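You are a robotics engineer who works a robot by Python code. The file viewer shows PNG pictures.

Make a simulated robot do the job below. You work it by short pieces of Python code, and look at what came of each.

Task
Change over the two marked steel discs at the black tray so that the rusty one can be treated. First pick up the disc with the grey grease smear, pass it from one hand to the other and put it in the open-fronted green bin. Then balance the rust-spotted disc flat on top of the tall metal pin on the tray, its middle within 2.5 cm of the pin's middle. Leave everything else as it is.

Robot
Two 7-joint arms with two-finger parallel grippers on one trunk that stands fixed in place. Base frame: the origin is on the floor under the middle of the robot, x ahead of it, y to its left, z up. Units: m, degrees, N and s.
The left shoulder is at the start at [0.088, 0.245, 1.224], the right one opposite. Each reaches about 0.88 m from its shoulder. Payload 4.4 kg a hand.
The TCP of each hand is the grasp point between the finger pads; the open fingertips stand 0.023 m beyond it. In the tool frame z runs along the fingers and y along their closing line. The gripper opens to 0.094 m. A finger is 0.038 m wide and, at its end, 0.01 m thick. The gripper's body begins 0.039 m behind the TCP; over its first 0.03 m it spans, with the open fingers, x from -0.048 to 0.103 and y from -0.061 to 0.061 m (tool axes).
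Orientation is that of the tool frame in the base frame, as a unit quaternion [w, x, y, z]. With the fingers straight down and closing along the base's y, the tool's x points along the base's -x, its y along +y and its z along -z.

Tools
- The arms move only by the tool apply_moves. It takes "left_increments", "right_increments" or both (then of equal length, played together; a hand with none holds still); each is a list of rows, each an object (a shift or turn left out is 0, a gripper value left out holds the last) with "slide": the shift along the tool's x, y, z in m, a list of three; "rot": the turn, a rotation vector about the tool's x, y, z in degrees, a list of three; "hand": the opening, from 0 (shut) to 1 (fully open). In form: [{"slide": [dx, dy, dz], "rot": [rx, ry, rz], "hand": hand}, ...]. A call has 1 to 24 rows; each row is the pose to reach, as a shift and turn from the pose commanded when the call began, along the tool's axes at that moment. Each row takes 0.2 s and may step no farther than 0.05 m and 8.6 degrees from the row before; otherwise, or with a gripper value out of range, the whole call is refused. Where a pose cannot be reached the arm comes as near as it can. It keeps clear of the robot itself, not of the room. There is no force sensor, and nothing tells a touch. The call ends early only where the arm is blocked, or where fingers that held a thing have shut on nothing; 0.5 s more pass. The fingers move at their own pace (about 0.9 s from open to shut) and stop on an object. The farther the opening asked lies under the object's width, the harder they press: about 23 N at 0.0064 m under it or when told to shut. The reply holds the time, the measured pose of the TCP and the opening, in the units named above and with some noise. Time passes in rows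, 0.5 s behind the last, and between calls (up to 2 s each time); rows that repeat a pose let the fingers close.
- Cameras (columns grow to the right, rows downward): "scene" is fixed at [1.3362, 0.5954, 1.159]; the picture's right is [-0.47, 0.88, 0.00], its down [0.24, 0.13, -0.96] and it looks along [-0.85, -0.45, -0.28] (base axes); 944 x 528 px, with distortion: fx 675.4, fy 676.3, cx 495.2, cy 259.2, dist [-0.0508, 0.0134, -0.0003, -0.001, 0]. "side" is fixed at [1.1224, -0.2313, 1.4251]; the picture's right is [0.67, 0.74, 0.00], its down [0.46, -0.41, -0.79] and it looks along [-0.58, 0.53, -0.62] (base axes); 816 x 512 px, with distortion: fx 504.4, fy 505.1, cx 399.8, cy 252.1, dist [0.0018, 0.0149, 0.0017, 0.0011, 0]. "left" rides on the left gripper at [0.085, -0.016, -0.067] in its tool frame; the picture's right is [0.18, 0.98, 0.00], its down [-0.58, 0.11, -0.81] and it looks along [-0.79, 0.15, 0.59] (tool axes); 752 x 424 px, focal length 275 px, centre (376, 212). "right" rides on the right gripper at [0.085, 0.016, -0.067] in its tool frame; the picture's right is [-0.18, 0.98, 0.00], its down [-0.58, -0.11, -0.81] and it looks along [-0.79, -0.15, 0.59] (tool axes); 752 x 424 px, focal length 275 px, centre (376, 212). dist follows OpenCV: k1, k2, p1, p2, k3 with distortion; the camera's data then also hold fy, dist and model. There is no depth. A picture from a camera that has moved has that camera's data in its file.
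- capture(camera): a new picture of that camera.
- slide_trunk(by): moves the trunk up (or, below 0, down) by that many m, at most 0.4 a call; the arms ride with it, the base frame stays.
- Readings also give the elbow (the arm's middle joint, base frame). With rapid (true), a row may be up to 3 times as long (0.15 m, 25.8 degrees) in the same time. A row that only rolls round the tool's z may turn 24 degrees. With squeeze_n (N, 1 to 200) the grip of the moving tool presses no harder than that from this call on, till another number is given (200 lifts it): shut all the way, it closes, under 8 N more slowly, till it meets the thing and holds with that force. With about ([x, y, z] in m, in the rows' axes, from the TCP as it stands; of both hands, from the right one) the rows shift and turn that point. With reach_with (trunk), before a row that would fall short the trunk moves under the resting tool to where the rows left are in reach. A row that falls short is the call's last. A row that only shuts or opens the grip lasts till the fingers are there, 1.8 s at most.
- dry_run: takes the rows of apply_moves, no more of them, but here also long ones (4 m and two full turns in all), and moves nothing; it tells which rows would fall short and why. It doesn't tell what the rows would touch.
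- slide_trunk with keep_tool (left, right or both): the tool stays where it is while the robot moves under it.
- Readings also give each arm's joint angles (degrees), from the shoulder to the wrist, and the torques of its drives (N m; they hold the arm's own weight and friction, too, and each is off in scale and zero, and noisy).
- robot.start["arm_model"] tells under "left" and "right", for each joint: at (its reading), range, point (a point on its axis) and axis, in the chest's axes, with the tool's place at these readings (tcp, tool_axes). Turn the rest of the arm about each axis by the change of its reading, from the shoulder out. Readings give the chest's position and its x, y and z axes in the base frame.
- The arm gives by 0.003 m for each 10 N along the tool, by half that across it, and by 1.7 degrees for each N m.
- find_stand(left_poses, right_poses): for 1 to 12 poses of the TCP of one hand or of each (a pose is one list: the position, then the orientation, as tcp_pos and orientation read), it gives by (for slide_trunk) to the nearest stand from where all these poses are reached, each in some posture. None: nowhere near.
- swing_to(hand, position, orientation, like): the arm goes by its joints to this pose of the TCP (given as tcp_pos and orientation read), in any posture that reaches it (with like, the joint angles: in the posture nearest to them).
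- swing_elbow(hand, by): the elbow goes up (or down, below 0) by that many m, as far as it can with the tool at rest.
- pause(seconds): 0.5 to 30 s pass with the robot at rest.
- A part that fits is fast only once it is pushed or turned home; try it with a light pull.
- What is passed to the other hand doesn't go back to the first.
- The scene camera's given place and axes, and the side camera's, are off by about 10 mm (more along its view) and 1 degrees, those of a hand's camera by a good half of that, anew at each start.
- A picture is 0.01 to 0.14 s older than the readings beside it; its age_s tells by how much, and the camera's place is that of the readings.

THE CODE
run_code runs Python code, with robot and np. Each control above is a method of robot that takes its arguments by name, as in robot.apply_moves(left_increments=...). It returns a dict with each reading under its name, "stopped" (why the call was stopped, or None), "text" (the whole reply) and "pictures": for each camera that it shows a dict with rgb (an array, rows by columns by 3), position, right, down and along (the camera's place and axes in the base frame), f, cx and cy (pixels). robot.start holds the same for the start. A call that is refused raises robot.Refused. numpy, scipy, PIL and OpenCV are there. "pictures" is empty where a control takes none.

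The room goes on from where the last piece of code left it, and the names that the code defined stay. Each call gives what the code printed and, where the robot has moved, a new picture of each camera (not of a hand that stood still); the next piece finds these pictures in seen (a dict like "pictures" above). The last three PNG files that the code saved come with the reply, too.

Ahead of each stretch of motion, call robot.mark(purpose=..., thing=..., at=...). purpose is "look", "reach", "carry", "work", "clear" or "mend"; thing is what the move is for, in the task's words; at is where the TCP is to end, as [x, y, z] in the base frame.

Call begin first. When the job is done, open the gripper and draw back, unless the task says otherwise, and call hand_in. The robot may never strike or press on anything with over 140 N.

Request:
begin()

```text
The code runs in /workdir/runs/start0.
time: 0.0
left_tcp_pos: [0.4466, 0.4525, 1.1435]
left_orientation: [0.0, -0.001, 1.0, 0.0]
left_grip_width: 0.0942
left_joint angles: [10.3, 106.9, 0.0, 118.6, 105.9, -84.2, 30.4]
left_joint torques: [14.15, 20.04, 10.7, -3.66, 0.19, 0.0, -0.14]
left_elbow: [0.1346, 0.6021, 1.334]
right_tcp_pos: [0.632, -0.0711, 1.1461]
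right_orientation: [0.0, -0.001, 1.0, -0.001]
right_grip_width: 0.0938
right_joint angles: [82.9, 38.6, -50.1, 89.8, -97.4, 108.3, -115.2]
right_joint torques: [33.21, 7.17, 7.38, -0.14, -0.14, 0.2, 0.26]
right_elbow: [0.4627, -0.3567, 1.2033]
trunk travel left (down, up): [-0.235, 0.153]
chest position: [0.0633, -0.0, 1.2272]
chest axes: [[0.9915, -0.0002, -0.1302], [0.0002, 1.0, 0.0], [0.1302, 0.0, 0.9915]]
at 0 s; pictures: scene, right, left, side
```

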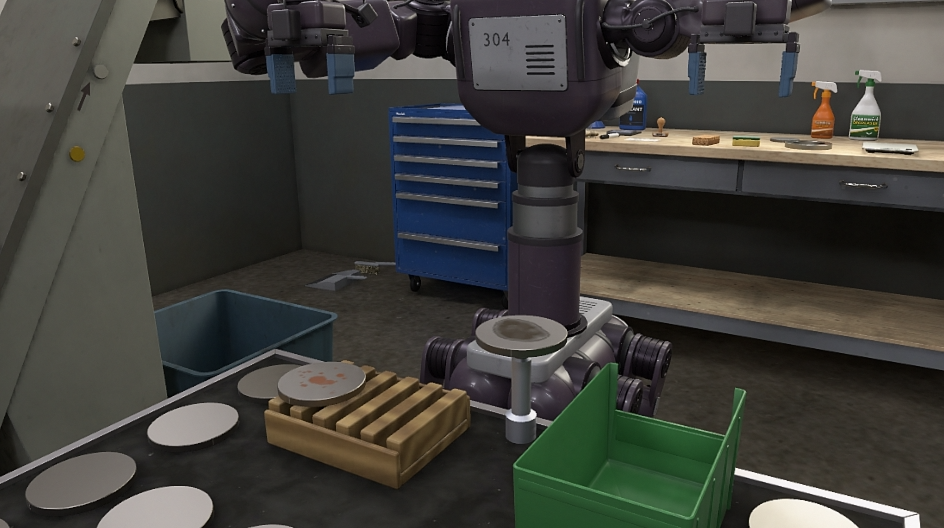

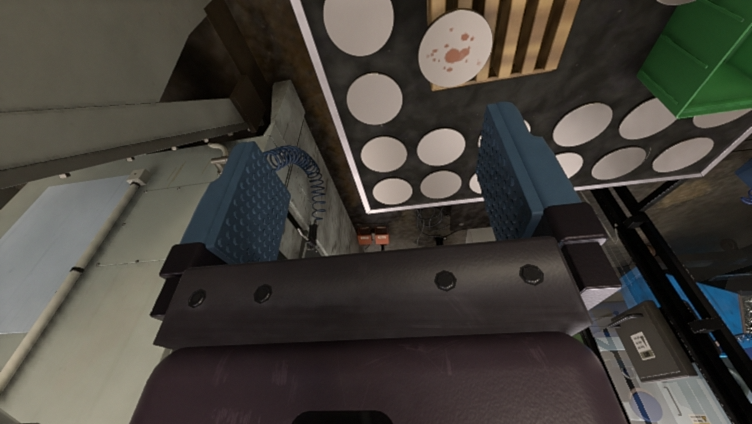

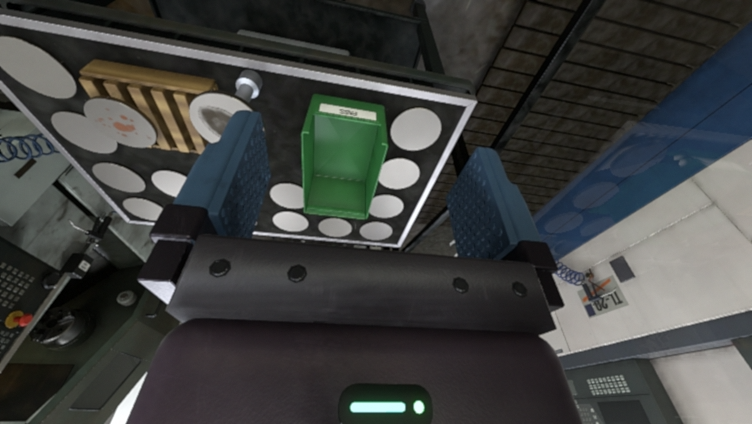

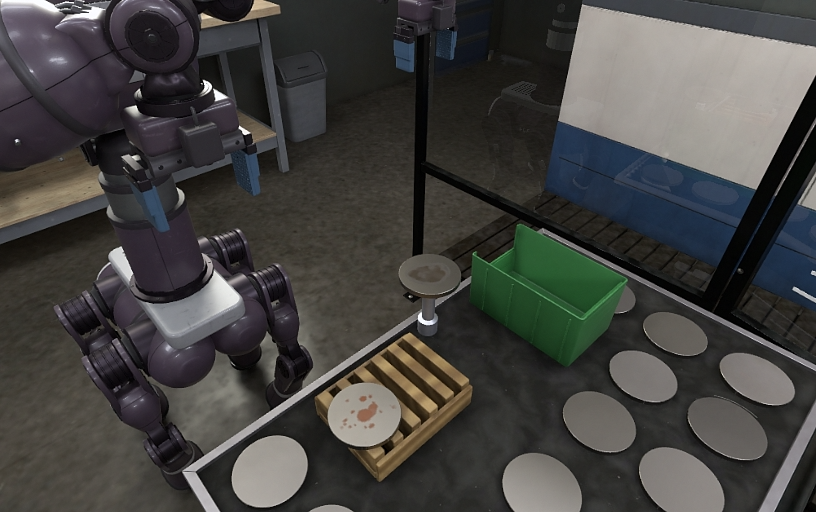

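```python
import pickle, json
from PIL import Image
import cv2
S=robot.start
print(S.keys())
for k,v in S['pictures'].items():
    print(k,{a:(b if a!='rgb' else b.shape) for a,b in v.items()})
print(S['arm_model'])
print(S['text'])
def crop(img,box,s,name):
    im=Image.fromarray(img).crop(box)
    im=im.resize((im.width*s,im.height*s),Image.BICUBIC); im.save(name)
P0=S['pictures']
crop(P0['scene']['rgb'],(240,290,600,510),4,'a.png')
crop(P0['side']['rgb'],(290,210,650,500),4,'b.png')
crop(P0['left']['rgb'],(60,40,460,240),4,'c.png')
```

```text
dict_keys(['stopped', 'text', 'time', 'left_tcp_pos', 'left_orientation', 'left_grip_width', 'left_joint angles', 'left_joint torques', 'left_elbow', 'right_tcp_pos', 'right_orientation', 'right_grip_width', 'right_joint angles', 'right_joint torques', 'right_elbow', 'trunk travel left (down, up)', 'chest position', 'chest axes', 'pictures', 'arm_model'])
scene {'position': array([1.3362, 0.5954, 1.159 ]), 'right': array([-0.4699,  0.8827,  0.    ]), 'down': array([ 0.2428,  0.1292, -0.9614]), 'along': array([-0.8487, -0.4518, -0.275 ]), 'f': 675.4, 'cx': 495.2, 'cy': 259.2, 'fy': 676.3, 'dist': array([-0.0508,  0.0134, -0.0003, -0.001 ,  0.    ]), 'model': 'radial', 'age_s': 0.055, 'rgb': (528, 944, 3)}
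right {'position': array([ 0.5472, -0.0556,  1.2124]), 'right': array([ 1.841e-01,  9.829e-01, -2.000e-04]), 'down': array([ 0.5818, -0.1088,  0.806 ]), 'along': array([ 0.7923, -0.1485, -0.5919]), 'f': 275.3, 'cx': 376.0, 'cy': 212.0, 'age_s': 0.039, 'rgb': (424, 752, 3)}
left {'position': array([0.3614, 0.4393, 1.211 ]), 'right': array([-1.818e-01,  9.833e-01, -4.000e-04]), 'down': array([0.5813, 0.1077, 0.8066]), 'along': array([ 0.7932,  0.1464, -0.5911]), 'f': 275.3, 'cx': 376.0, 'cy': 212.0, 'age_s': 0.03, 'rgb': (424, 752, 3)}
side {'position': array([ 1.1224, -0.2313,  1.4251]), 'right': array([0.669 , 0.7433, 0.    ]), 'down': array([ 0.4604, -0.4144, -0.7851]), 'along': array([-0.5835,  0.5252, -0.6194]), 'f': 504.4, 'cx': 399.8, 'cy': 252.1, 'fy': 505.1, 'dist': array([0.0018, 0.0149, 0.0017, 0.0011, 0.    ]), 'model': 'radial', 'age_s': 0.092, 'rgb': (512, 816, 3)}
{'left': {'at': [10.27, 106.93, 0.03, 118.59, 105.94, -84.15, 30.43], 'range': [[-66.0, 170.0], [-23.0, 147.0], [-147.0, 147.0], [2.0, 144.0], [-164.0, 164.0], [-115.0, 115.0], [-172.0, 172.0]], 'point': [[0.02, 0.1708, 0.0], [0.0239, 0.2447, 0.0003], [0.024, 0.3521, 0.033], [0.0554, 0.6012, 0.1148], [0.1658, 0.5712, 0.1266], [0.3688, 0.4528, 0.1292], [0.3759, 0.4528, 0.0746]], 'axis': [[0.0, -0.9553, -0.2955], [0.984, -0.0527, 0.1704], [-0.0008, -0.9567, -0.2912], [0.1788, 0.2864, -0.9413], [-0.8635, 0.5042, -0.0107], [-0.5025, -0.8621, -0.066], [-0.1302, 0.0, 0.9915]], 'slides': [False, False, False, False, False, False, False], 'tcp': [0.3899, 0.4528, -0.0315], 'tool_axes': [[-0.9915, 0.0003, -0.1302], [0.0003, 1.0, 0.0001], [0.1302, 0.0, -0.9915]]}, 'right': {'at': [82.91, 38.61, -50.07, 89.81, -97.43, 108.34, -115.21], 'range': [[-66.0, 170.0], [-23.0, 147.0], [-147.0, 147.0], [2.0, 144.0], [-164.0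, 164.0], [-115.0, 115.0], [-172.0, 172.0]], 'point': [[0.02, -0.1708, 0.0], [0.0417, -0.2391, 0.0183], [0.1454, -0.2821, 0.0181], [0.3989, -0.3552, 0.0292], [0.4679, -0.2725, 0.0694], [0.5526, -0.0707, 0.1551], [0.5597, -0.0707, 0.1005]], 'axis': [[0.0, -0.9553, 0.2955], [-0.1234, -0.2933, -0.948], [0.9238, -0.3829, -0.0018], [-0.138, -0.3373, 0.9312], [0.3602, 0.8587, 0.3645], [-0.897, 0.4261, -0.1174], [0.1298, -0.0001, -0.9915]], 'slides': [False, False, False, False, False, False, False], 'tcp': [0.5736, -0.0707, -0.0056], 'tool_axes': [[-0.9915, 0.0003, -0.1298], [0.0003, 1.0, 0.0], [0.1298, -0.0001, -0.9915]]}}
time: 0.0
left_tcp_pos: [0.4466, 0.4525, 1.1435]
left_orientation: [0.0, -0.001, 1.0, 0.0]
left_grip_width: 0.0942
left_joint angles: [10.3, 106.9, 0.0, 118.6, 105.9, -84.2, 30.4]
left_joint torques: [14.15, 20.04, 10.7, -3.66, 0.19, 0.0, -0.14]
left_elbow: [0.1346, 0.6021, 1.334]
right_tcp_pos: [0.632, -0.0711, 1.1461]
right_orientation: [0.0, -0.001, 1.0, -0.001]
right_grip_width: 0.0938
right_joint angles: [82.9, 38.6, -50.1, 89.8, -97.4, 108.3, -115.2]
right_joint torques: [33.21, 7.17, 7.38, -0.14, -0.14, 0.2, 0.26]
right_elbow: [0.4627, -0.3567, 1.2033]
trunk travel left (down, up): [-0.235, 0.153]
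chest position: [0.0633, -0.0, 1.2272]
chest axes: [[0.9915, -0.0002, -0.1302], [0.0002, 1.0, 0.0], [0.1302, 0.0, 0.9915]]
at 0 s; pictures: a.png, b.png, c.png
```

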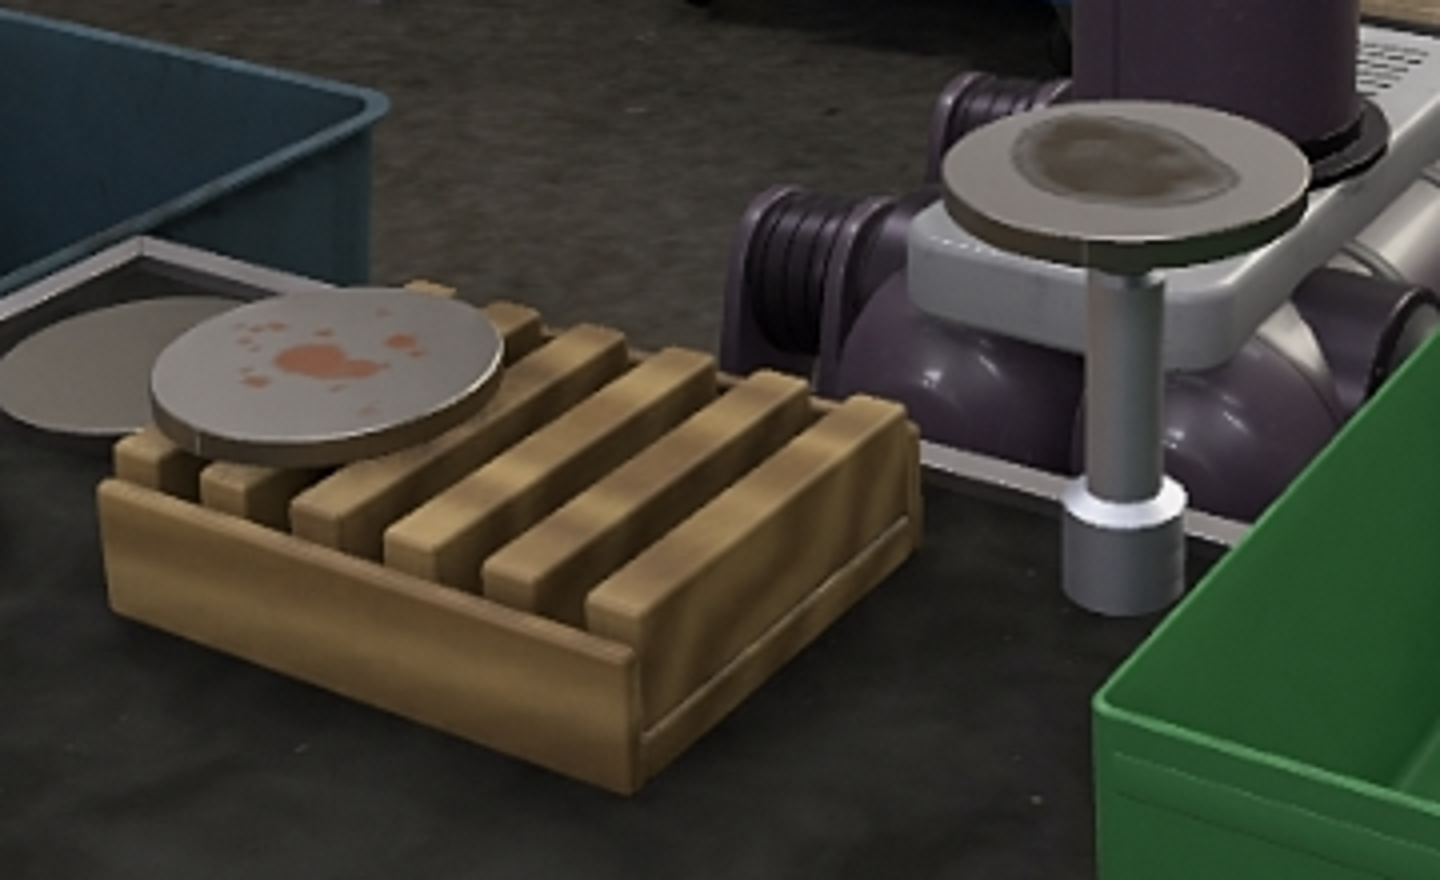

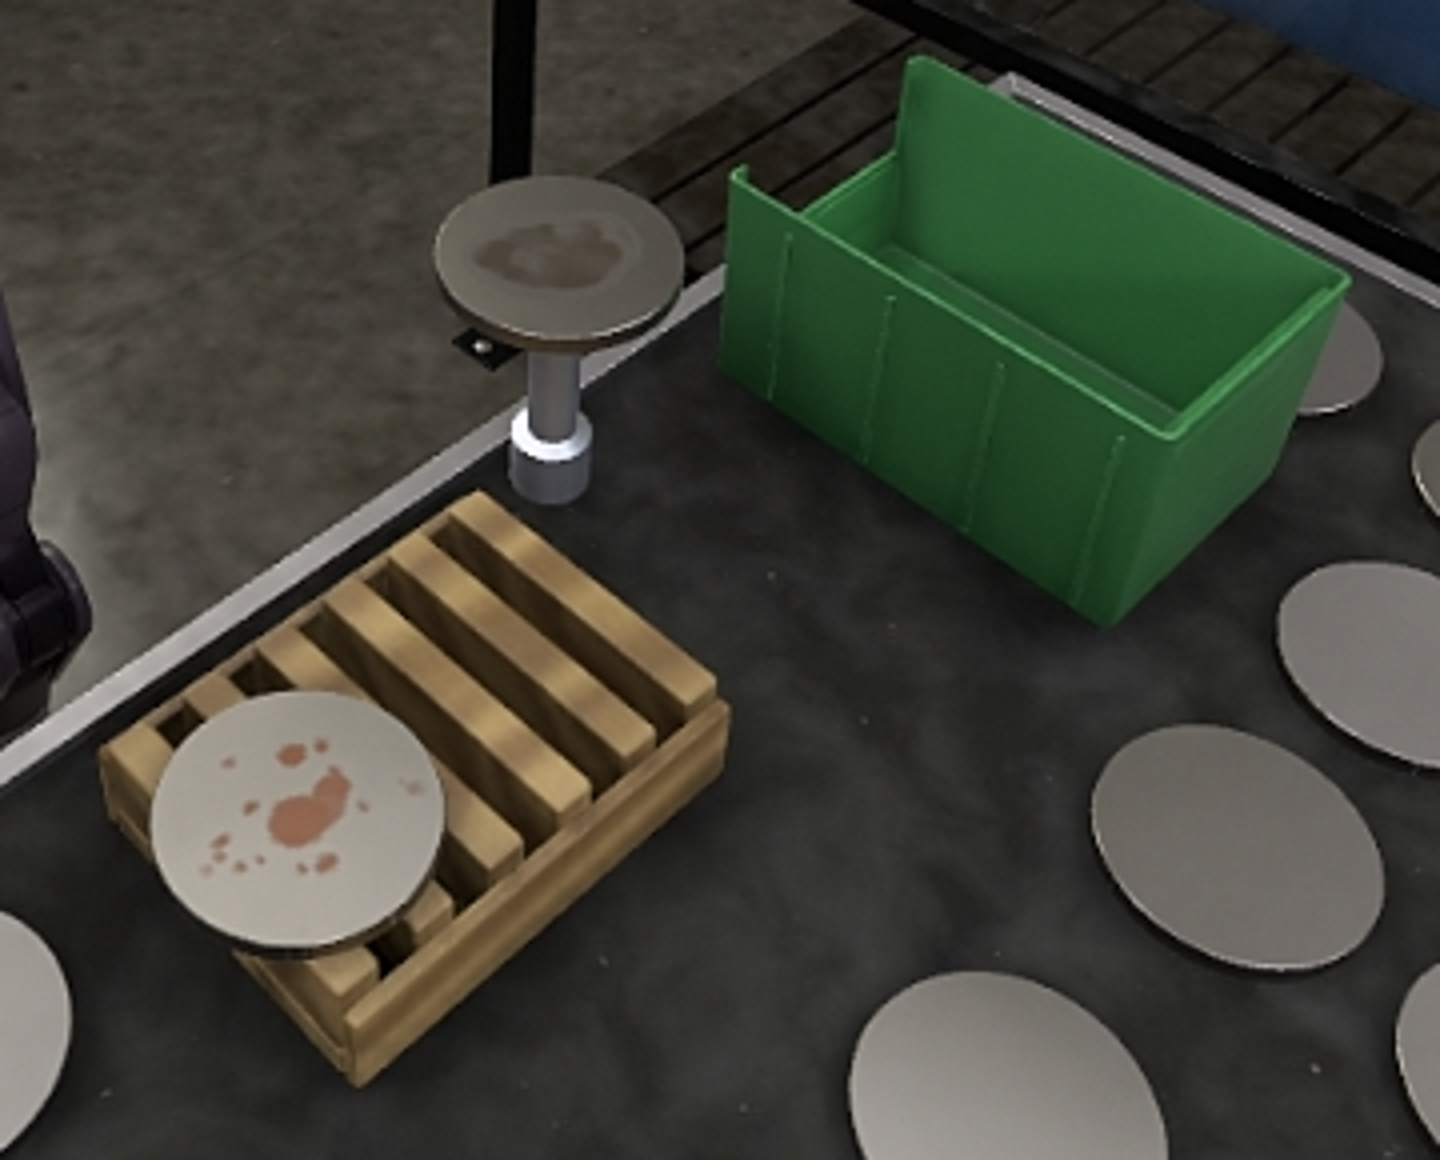

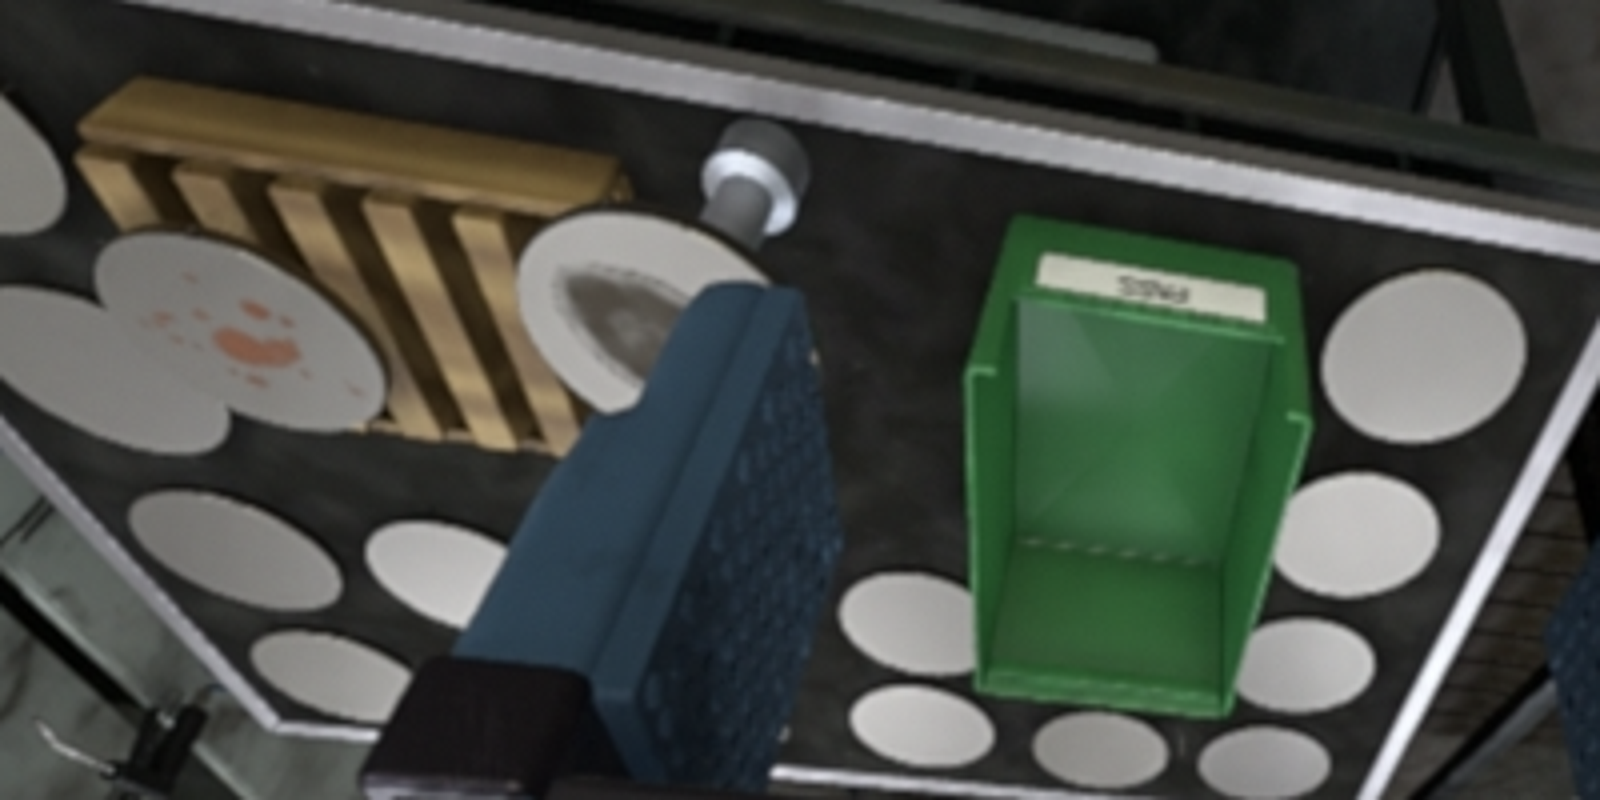

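```python
from scipy.spatial.transform import Rotation as Rot
from scipy.optimize import least_squares
def cap(cam,n=6):
    ims=[]
    for i in range(n):
        r=robot.capture(camera=cam); p=r['pictures'][cam]; ims.append(p)
    q=dict(ims[-1]); q['rgb']=np.clip(np.mean([p['rgb'].astype(float) for p in ims],0)+.5,0,255).astype(np.uint8)
    for k in ['position','right','down','along']:
        q[k]=np.mean([p[k] for p in ims],0)
    return q
A={c:cap(c) for c in ['scene','side','left','right']}
r=robot.capture(camera='scene'); print(r['text'])
for k,v in A.items():
    print(k,{a:(b if a!='rgb' else b.shape) for a,b in v.items()})
from PIL import ImageDraw
def gcrop(img,box,s,name,step=20,pts=None,gain=1.0,grid=True):
    if gain!=1: img=(255*(img/255.)**(1/gain)).astype(np.uint8)
    im=Image.fromarray(img).crop(box)
    im=im.resize((im.width*s,im.height*s),Image.BICUBIC)
    d=ImageDraw.Draw(im)
    if grid:
      for x in range((box[0]//step+1)*step,box[2],step):
        X=(x-box[0]+.5)*s; d.line([(X,0),(X,8)],fill='yellow'); d.text((X+2,8),str(x),fill='yellow')
        for y in range((box[1]//step+1)*step,box[3],step):
            Y=(y-box[1]+.5)*s; d.point([(X,Y),(X+1,Y),(X-1,Y),(X,Y+1),(X,Y-1)],fill='yellow')
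      for y in range((box[1]//step+1)*step,box[3],step):
        Y=(y-box[1]+.5)*s; d.line([(0,Y),(8,Y)],fill='yellow'); d.text((10,Y-5),str(y),fill='yellow')
    if pts is not None:
        for p in pts:
            X=(p[0]-box[0]+.5)*s;Y=(p[1]-box[1]+.5)*s
            d.ellipse([X-1,Y-1,X+1,Y+1],fill='red')
    im.save(name)
gcrop(A['right']['rgb'],(280,0,752,230),3,'a.png')
gcrop(A['scene']['rgb'],(460,300,944,528),3,'b.png',gain=1.3)
gcrop(A['scene']['rgb'],(0,300,480,528),3,'c.png',gain=1.3)
```

```text
taken
scene {'position': array([1.3362, 0.5954, 1.159 ]), 'right': array([-0.4699,  0.8827,  0.    ]), 'down': array([ 0.2428,  0.1292, -0.9614]), 'along': array([-0.8487, -0.4518, -0.275 ]), 'f': 675.4, 'cx': 495.2, 'cy': 259.2, 'fy': 676.3, 'dist': array([-0.0508,  0.0134, -0.0003, -0.001 ,  0.    ]), 'model': 'radial', 'age_s': 0.055, 'rgb': (528, 944, 3)}
side {'position': array([ 1.1224, -0.2313,  1.4251]), 'right': array([0.669 , 0.7433, 0.    ]), 'down': array([ 0.4604, -0.4144, -0.7851]), 'along': array([-0.5835,  0.5252, -0.6194]), 'f': 504.4, 'cx': 399.8, 'cy': 252.1, 'fy': 505.1, 'dist': array([0.0018, 0.0149, 0.0017, 0.0011, 0.    ]), 'model': 'radial', 'age_s': 0.092, 'rgb': (512, 816, 3)}
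left {'position': array([0.3614, 0.4393, 1.211 ]), 'right': array([-1.818e-01,  9.833e-01, -4.000e-04]), 'down': array([0.5813, 0.1077, 0.8066]), 'along': array([ 0.7932,  0.1464, -0.5911]), 'f': 275.3, 'cx': 376.0, 'cy': 212.0, 'age_s': 0.03, 'rgb': (424, 752, 3)}
right {'position': array([ 0.5472, -0.0556,  1.2124]), 'right': array([ 1.841e-01,  9.829e-01, -2.000e-04]), 'down': array([ 0.5818, -0.1088,  0.806 ]), 'along': array([ 0.7923, -0.1485, -0.5919]), 'f': 275.3, 'cx': 376.0, 'cy': 212.0, 'age_s': 0.039, 'rgb': (424, 752, 3)}
at 0 s; pictures: a.png, b.png, c.png
```

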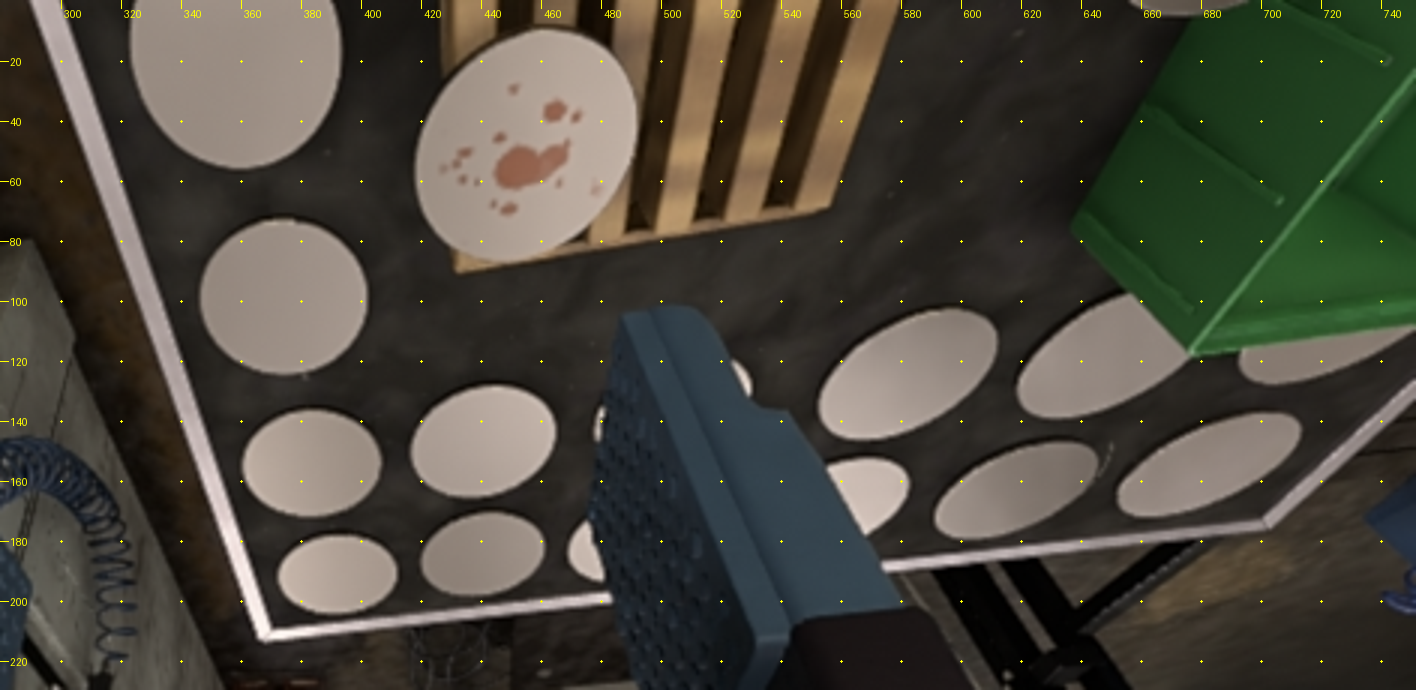

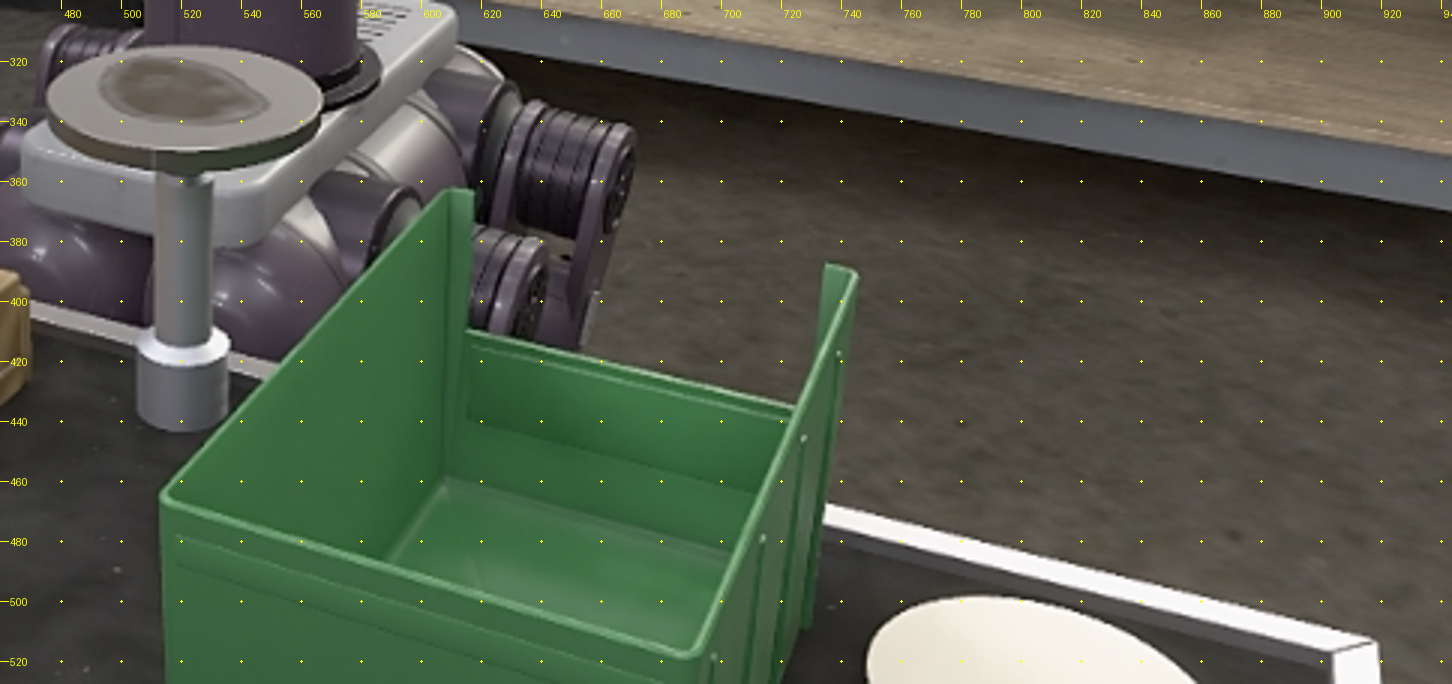

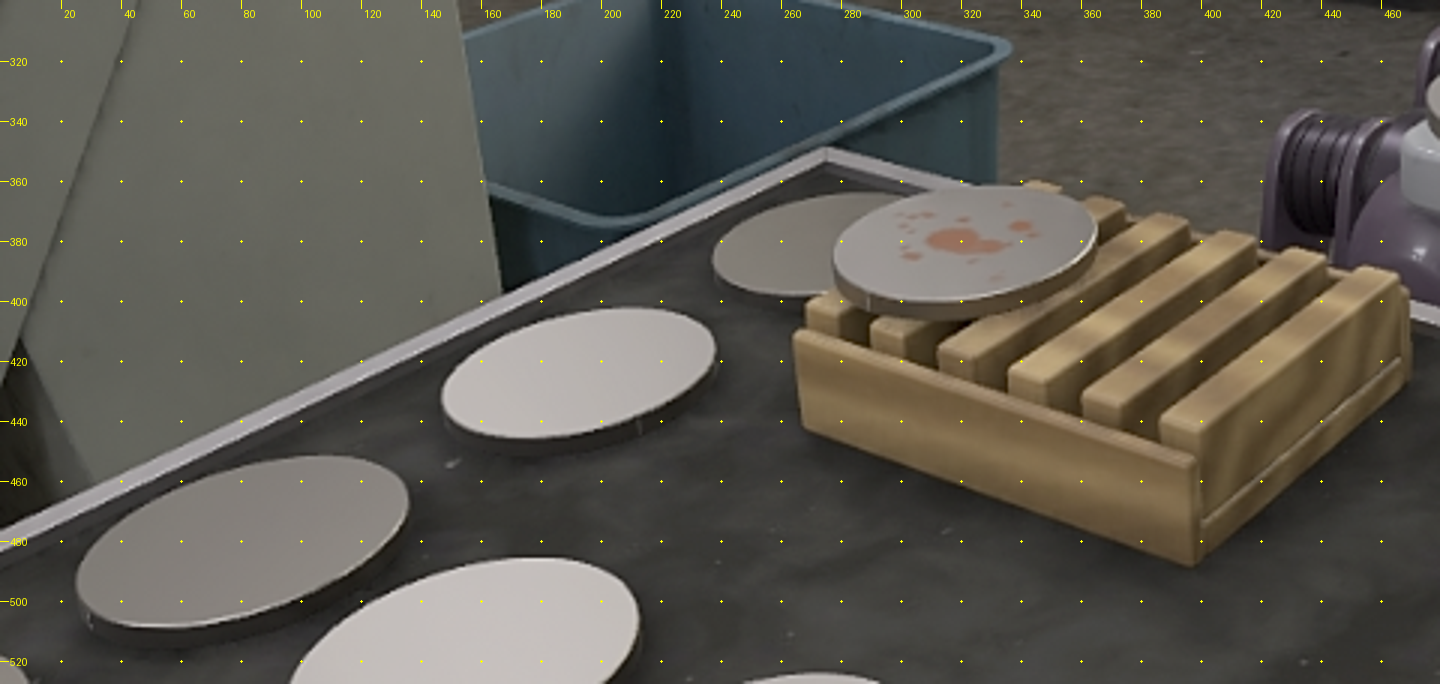

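```python
gcrop(A['side']['rgb'],(170,240,500,512),4,'a.png',gain=1.3)
gcrop(A['side']['rgb'],(450,210,816,512),4,'b.png',gain=1.3)
gcrop(A['left']['rgb'],(0,0,500,270),3,'c.png',gain=1.3)
```

```text
at 0 s; pictures: a.png, b.png, c.png
```

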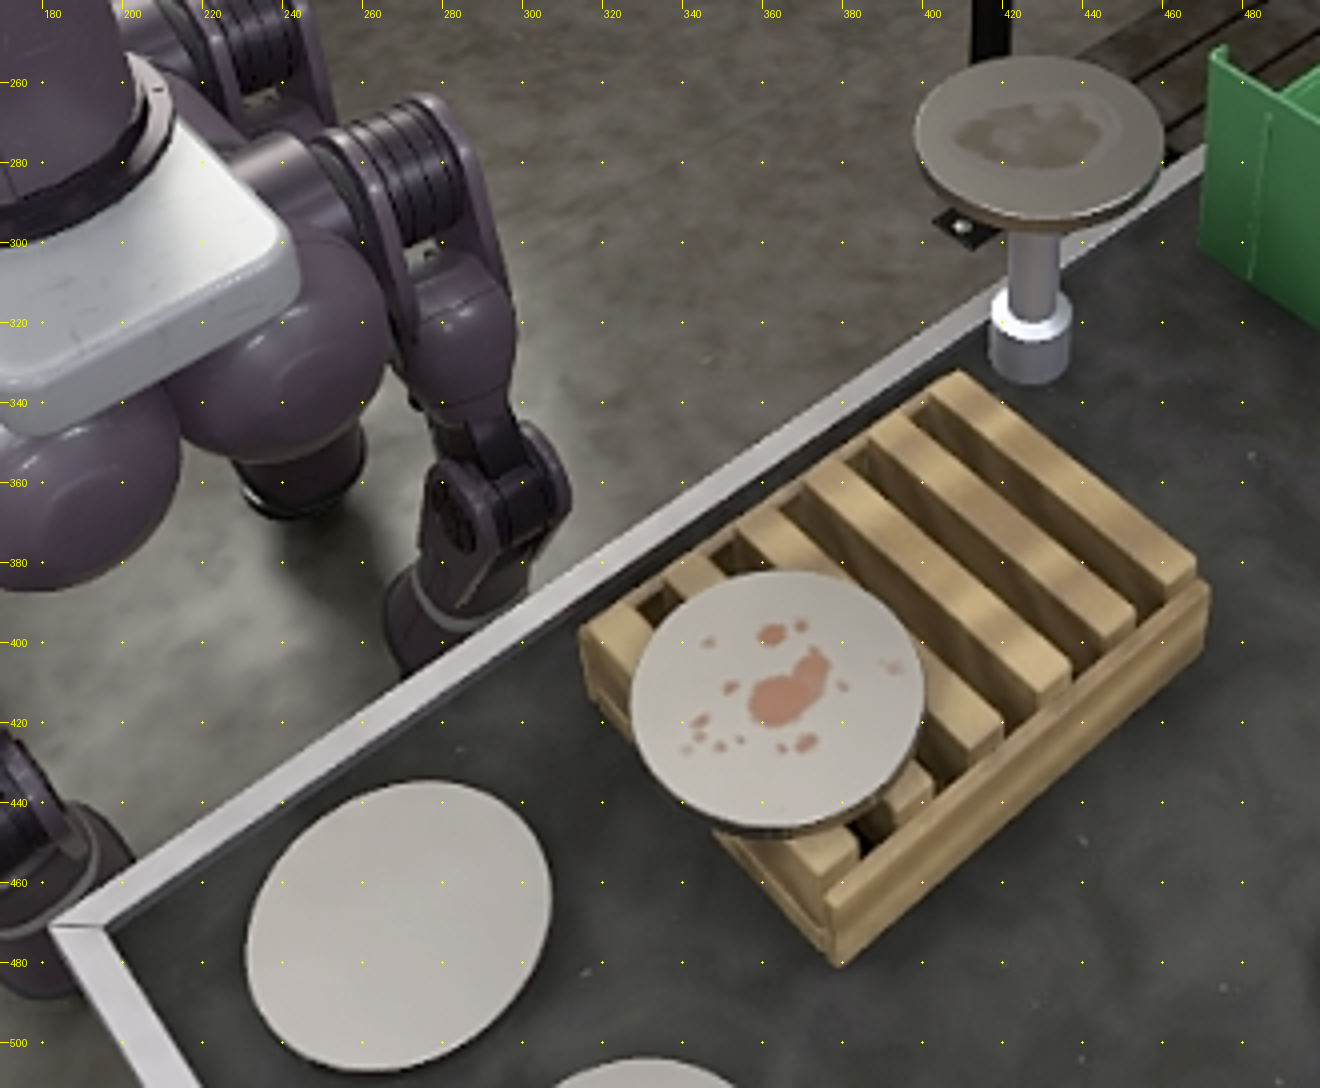

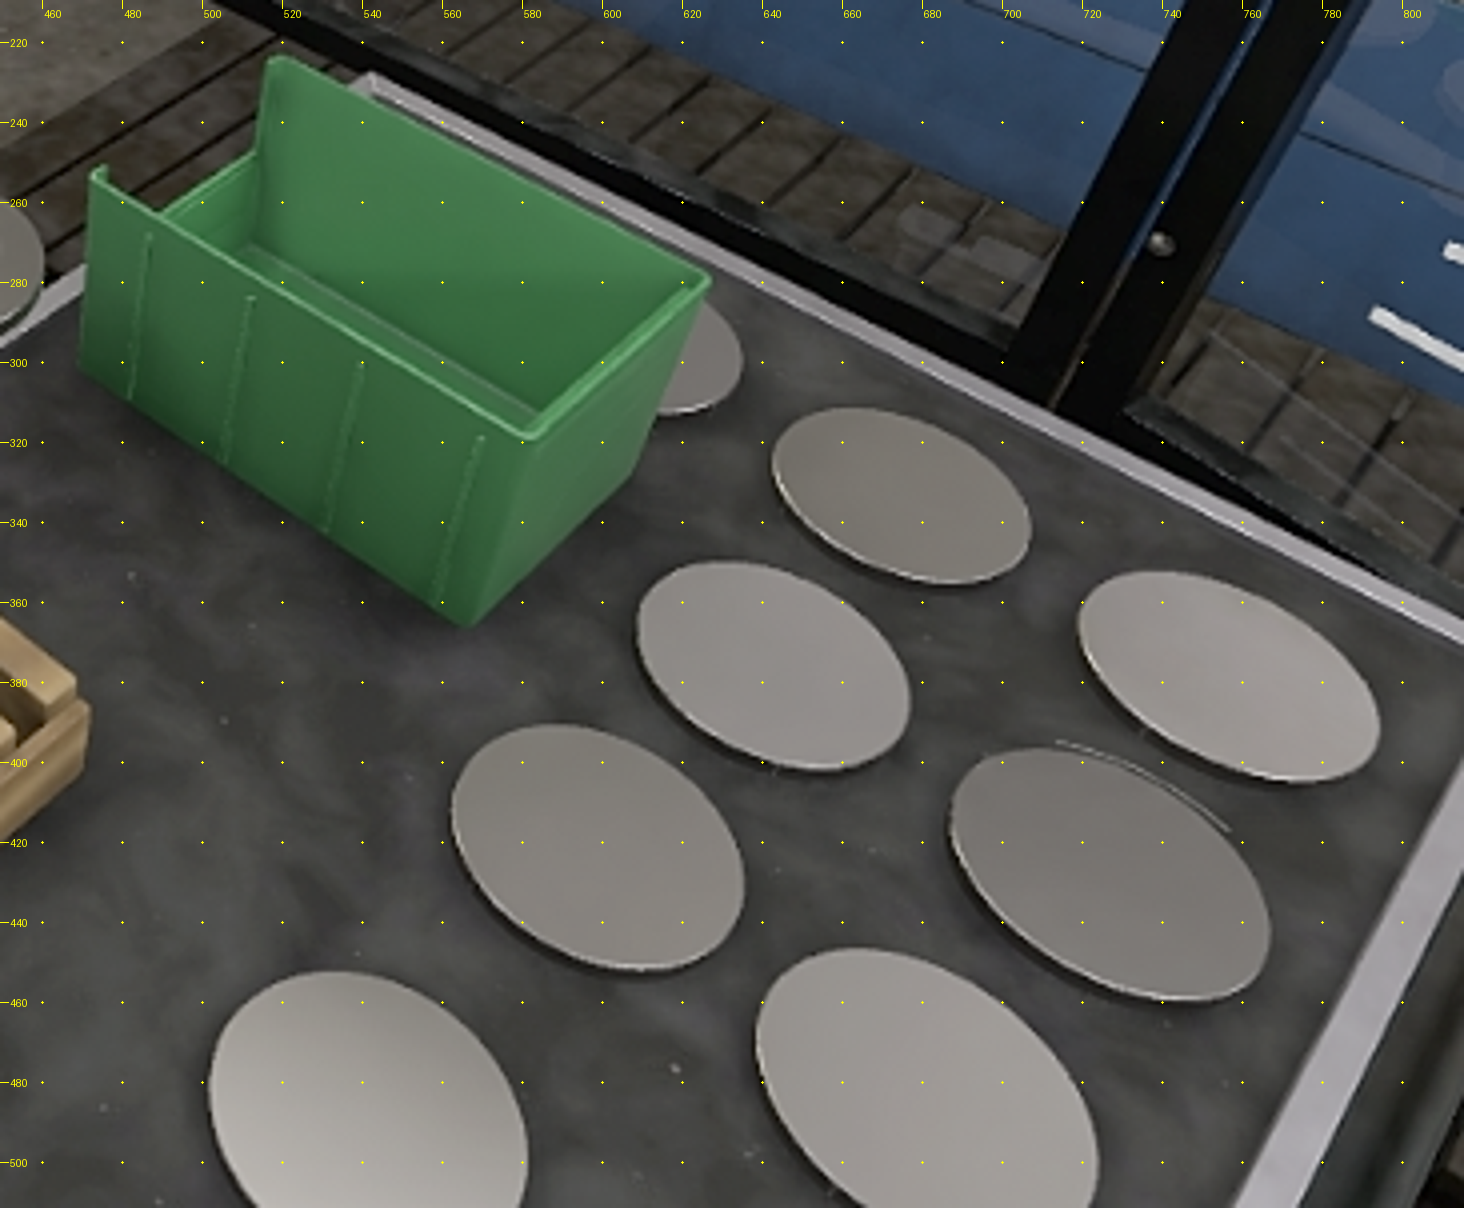

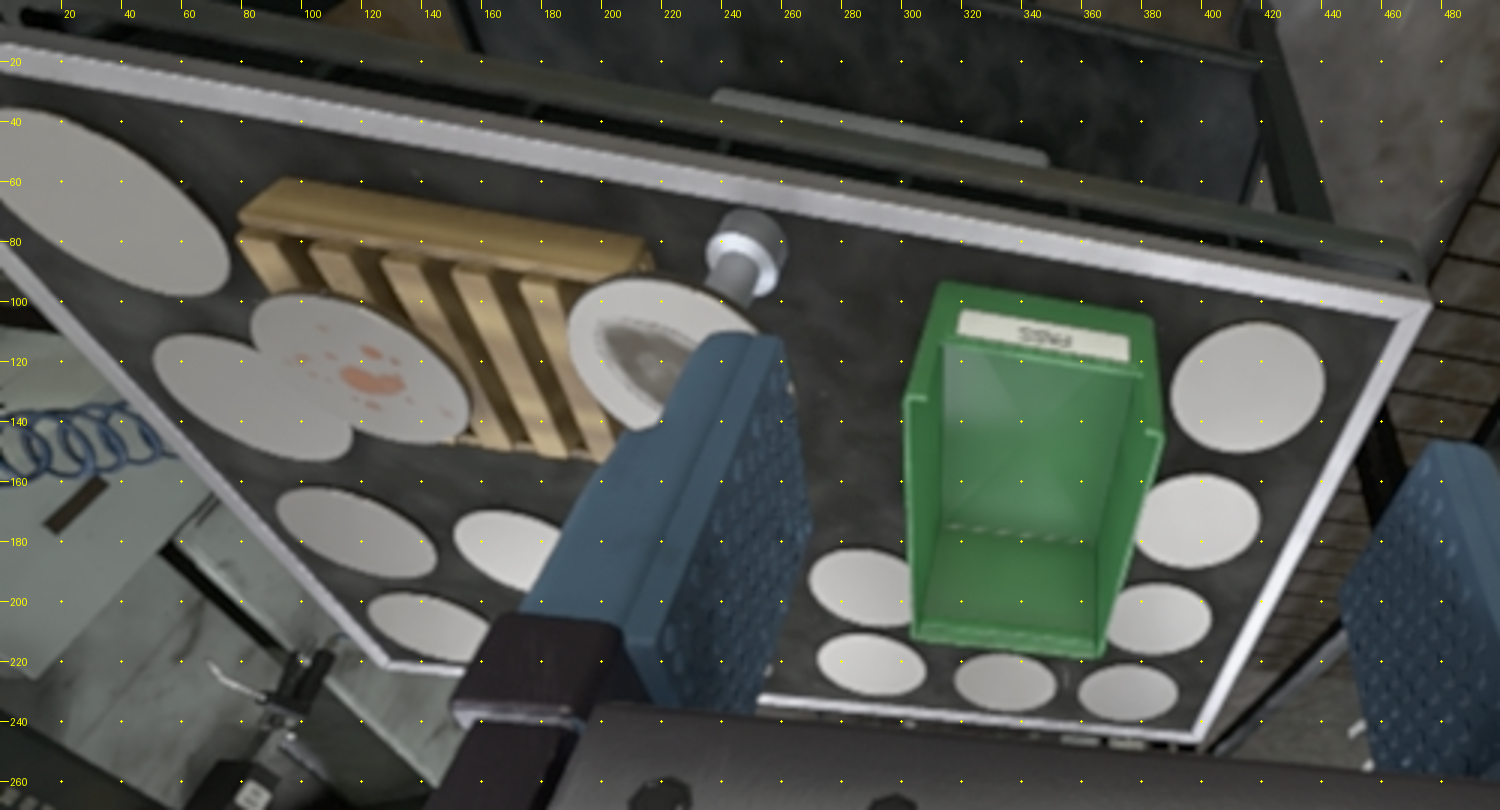

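```python
def camR(c): 
    R=np.array([c['right'],c['down'],c['along']]).T
    u,s,vt=np.linalg.svd(R); return u@vt
CORR={k:np.zeros(6) for k in ['scene','side','left','right']}
def pose(c,corr):
    R=camR(c); return np.array(c['position'])+R@corr[:3], R@Rot.from_rotvec(corr[3:]).as_matrix()
def proj(c,X,corr=np.zeros(6)):
    t,R=pose(c,corr); X=np.atleast_2d(X); p=(X-t)@R
    x=p[:,0]/p[:,2]; y=p[:,1]/p[:,2]
    if 'dist' in c:
        k1,k2,p1,p2,k3=c['dist']; r2=x*x+y*y; f=1+k1*r2+k2*r2*r2+k3*r2**3
        x,y=x*f+2*p1*x*y+p2*(r2+2*x*x), y*f+p1*(r2+2*y*y)+2*p2*x*y
    return np.c_[c['f']*x+c['cx'],c.get('fy',c['f'])*y+c['cy']]
def ray(c,uv,corr=np.zeros(6)):
    t,R=pose(c,corr); uv=np.atleast_2d(np.array(uv,float))
    K=np.array([[c['f'],0,c['cx']],[0,c.get('fy',c['f']),c['cy']],[0,0,1]])
    n=cv2.undistortPoints(uv.reshape(-1,1,2),K,np.array(c.get('dist',np.zeros(5)),float)).reshape(-1,2)
    d=np.c_[n,np.ones(len(n))]@R.T
    return t,d/np.linalg.norm(d,axis=1)[:,None]
def onz(c,uv,z,corr=np.zeros(6)):
    t,d=ray(c,uv,corr); return t+d*((z-t[2])/d[:,2])[:,None]
def Q(q): return Rot.from_quat([q[1],q[2],q[3],q[0]])
def tips(r,h):
    p=np.array(r[h+'_tcp_pos']);R=Q(r[h+'_orientation']).as_matrix();w=r[h+'_grip_width']/2
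    return np.array([p+R@np.array([x,s*(w+t),.023]) for s in(-1,1) for t in (0,.01) for x in(-.019,.019)])
T=np.r_[tips(S,'left'),tips(S,'right')]
print(proj(A['scene'],T).round(1)); print(proj(A['side'],T).round(1))
gcrop(A['scene']['rgb'],(240,0,380,110),6,'a1.png',gain=1.5,pts=proj(A['scene'],T),step=10)
gcrop(A['scene']['rgb'],(670,0,810,110),6,'a2.png',gain=1.5,pts=proj(A['scene'],T),step=10)
gcrop(A['side']['rgb'],(105,90,280,240),5,'b1.png',gain=1.5,pts=proj(A['side'],T),step=10)
gcrop(A['side']['rgb'],(380,0,470,90),8,'b2.png',gain=1.5,pts=proj(A['side'],T),step=10)
def hcat(ns,name):
    ims=[Image.open(n) for n in ns]; W=sum(i.width for i in ims);H=max(i.height for i in ims)
    o=Image.new('RGB',(W,H));x=0
    for i in ims:o.paste(i,(x,0));x+=i.width
    o.save(name)
gcrop(A['right']['rgb'],(130,80,650,340),3,'c.png',gain=1.5,pts=proj(A['right'],T[8:]))
hcat(['a1.png','a2.png'],'a.png');hcat(['b1.png','b2.png'],'b.png')
```

```text
[[688.9  99.3]
 [695.3  98.2]
 [680.8  99.1]
 [687.6  98. ]
 [768.5 101.7]
 [772.1 100.4]
 [777.3 101.9]
 [780.6 100.6]
 [269.3  94.5]
 [289.4  93.5]
 [264.   94.4]
 [284.2  93.4]
 [321.8  95.7]
 [341.1  94.6]
 [327.7  95.8]
 [346.9  94.7]]
[[418.7  70.1]
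 [404.5  64.9]
 [414.7  71.3]
 [400.4  66.1]
 [454.7  58.8]
 [440.3  54.2]
 [458.3  57.7]
 [443.9  53.1]
 [176.4 226.2]
 [161.9 211.1]
 [166.9 230. ]
 [152.6 214.6]
 [257.3 194.1]
 [241.  181.4]
 [265.1 191. ]
 [248.6 178.5]]
at 0 s; pictures: c.png, a.png, b.png
```

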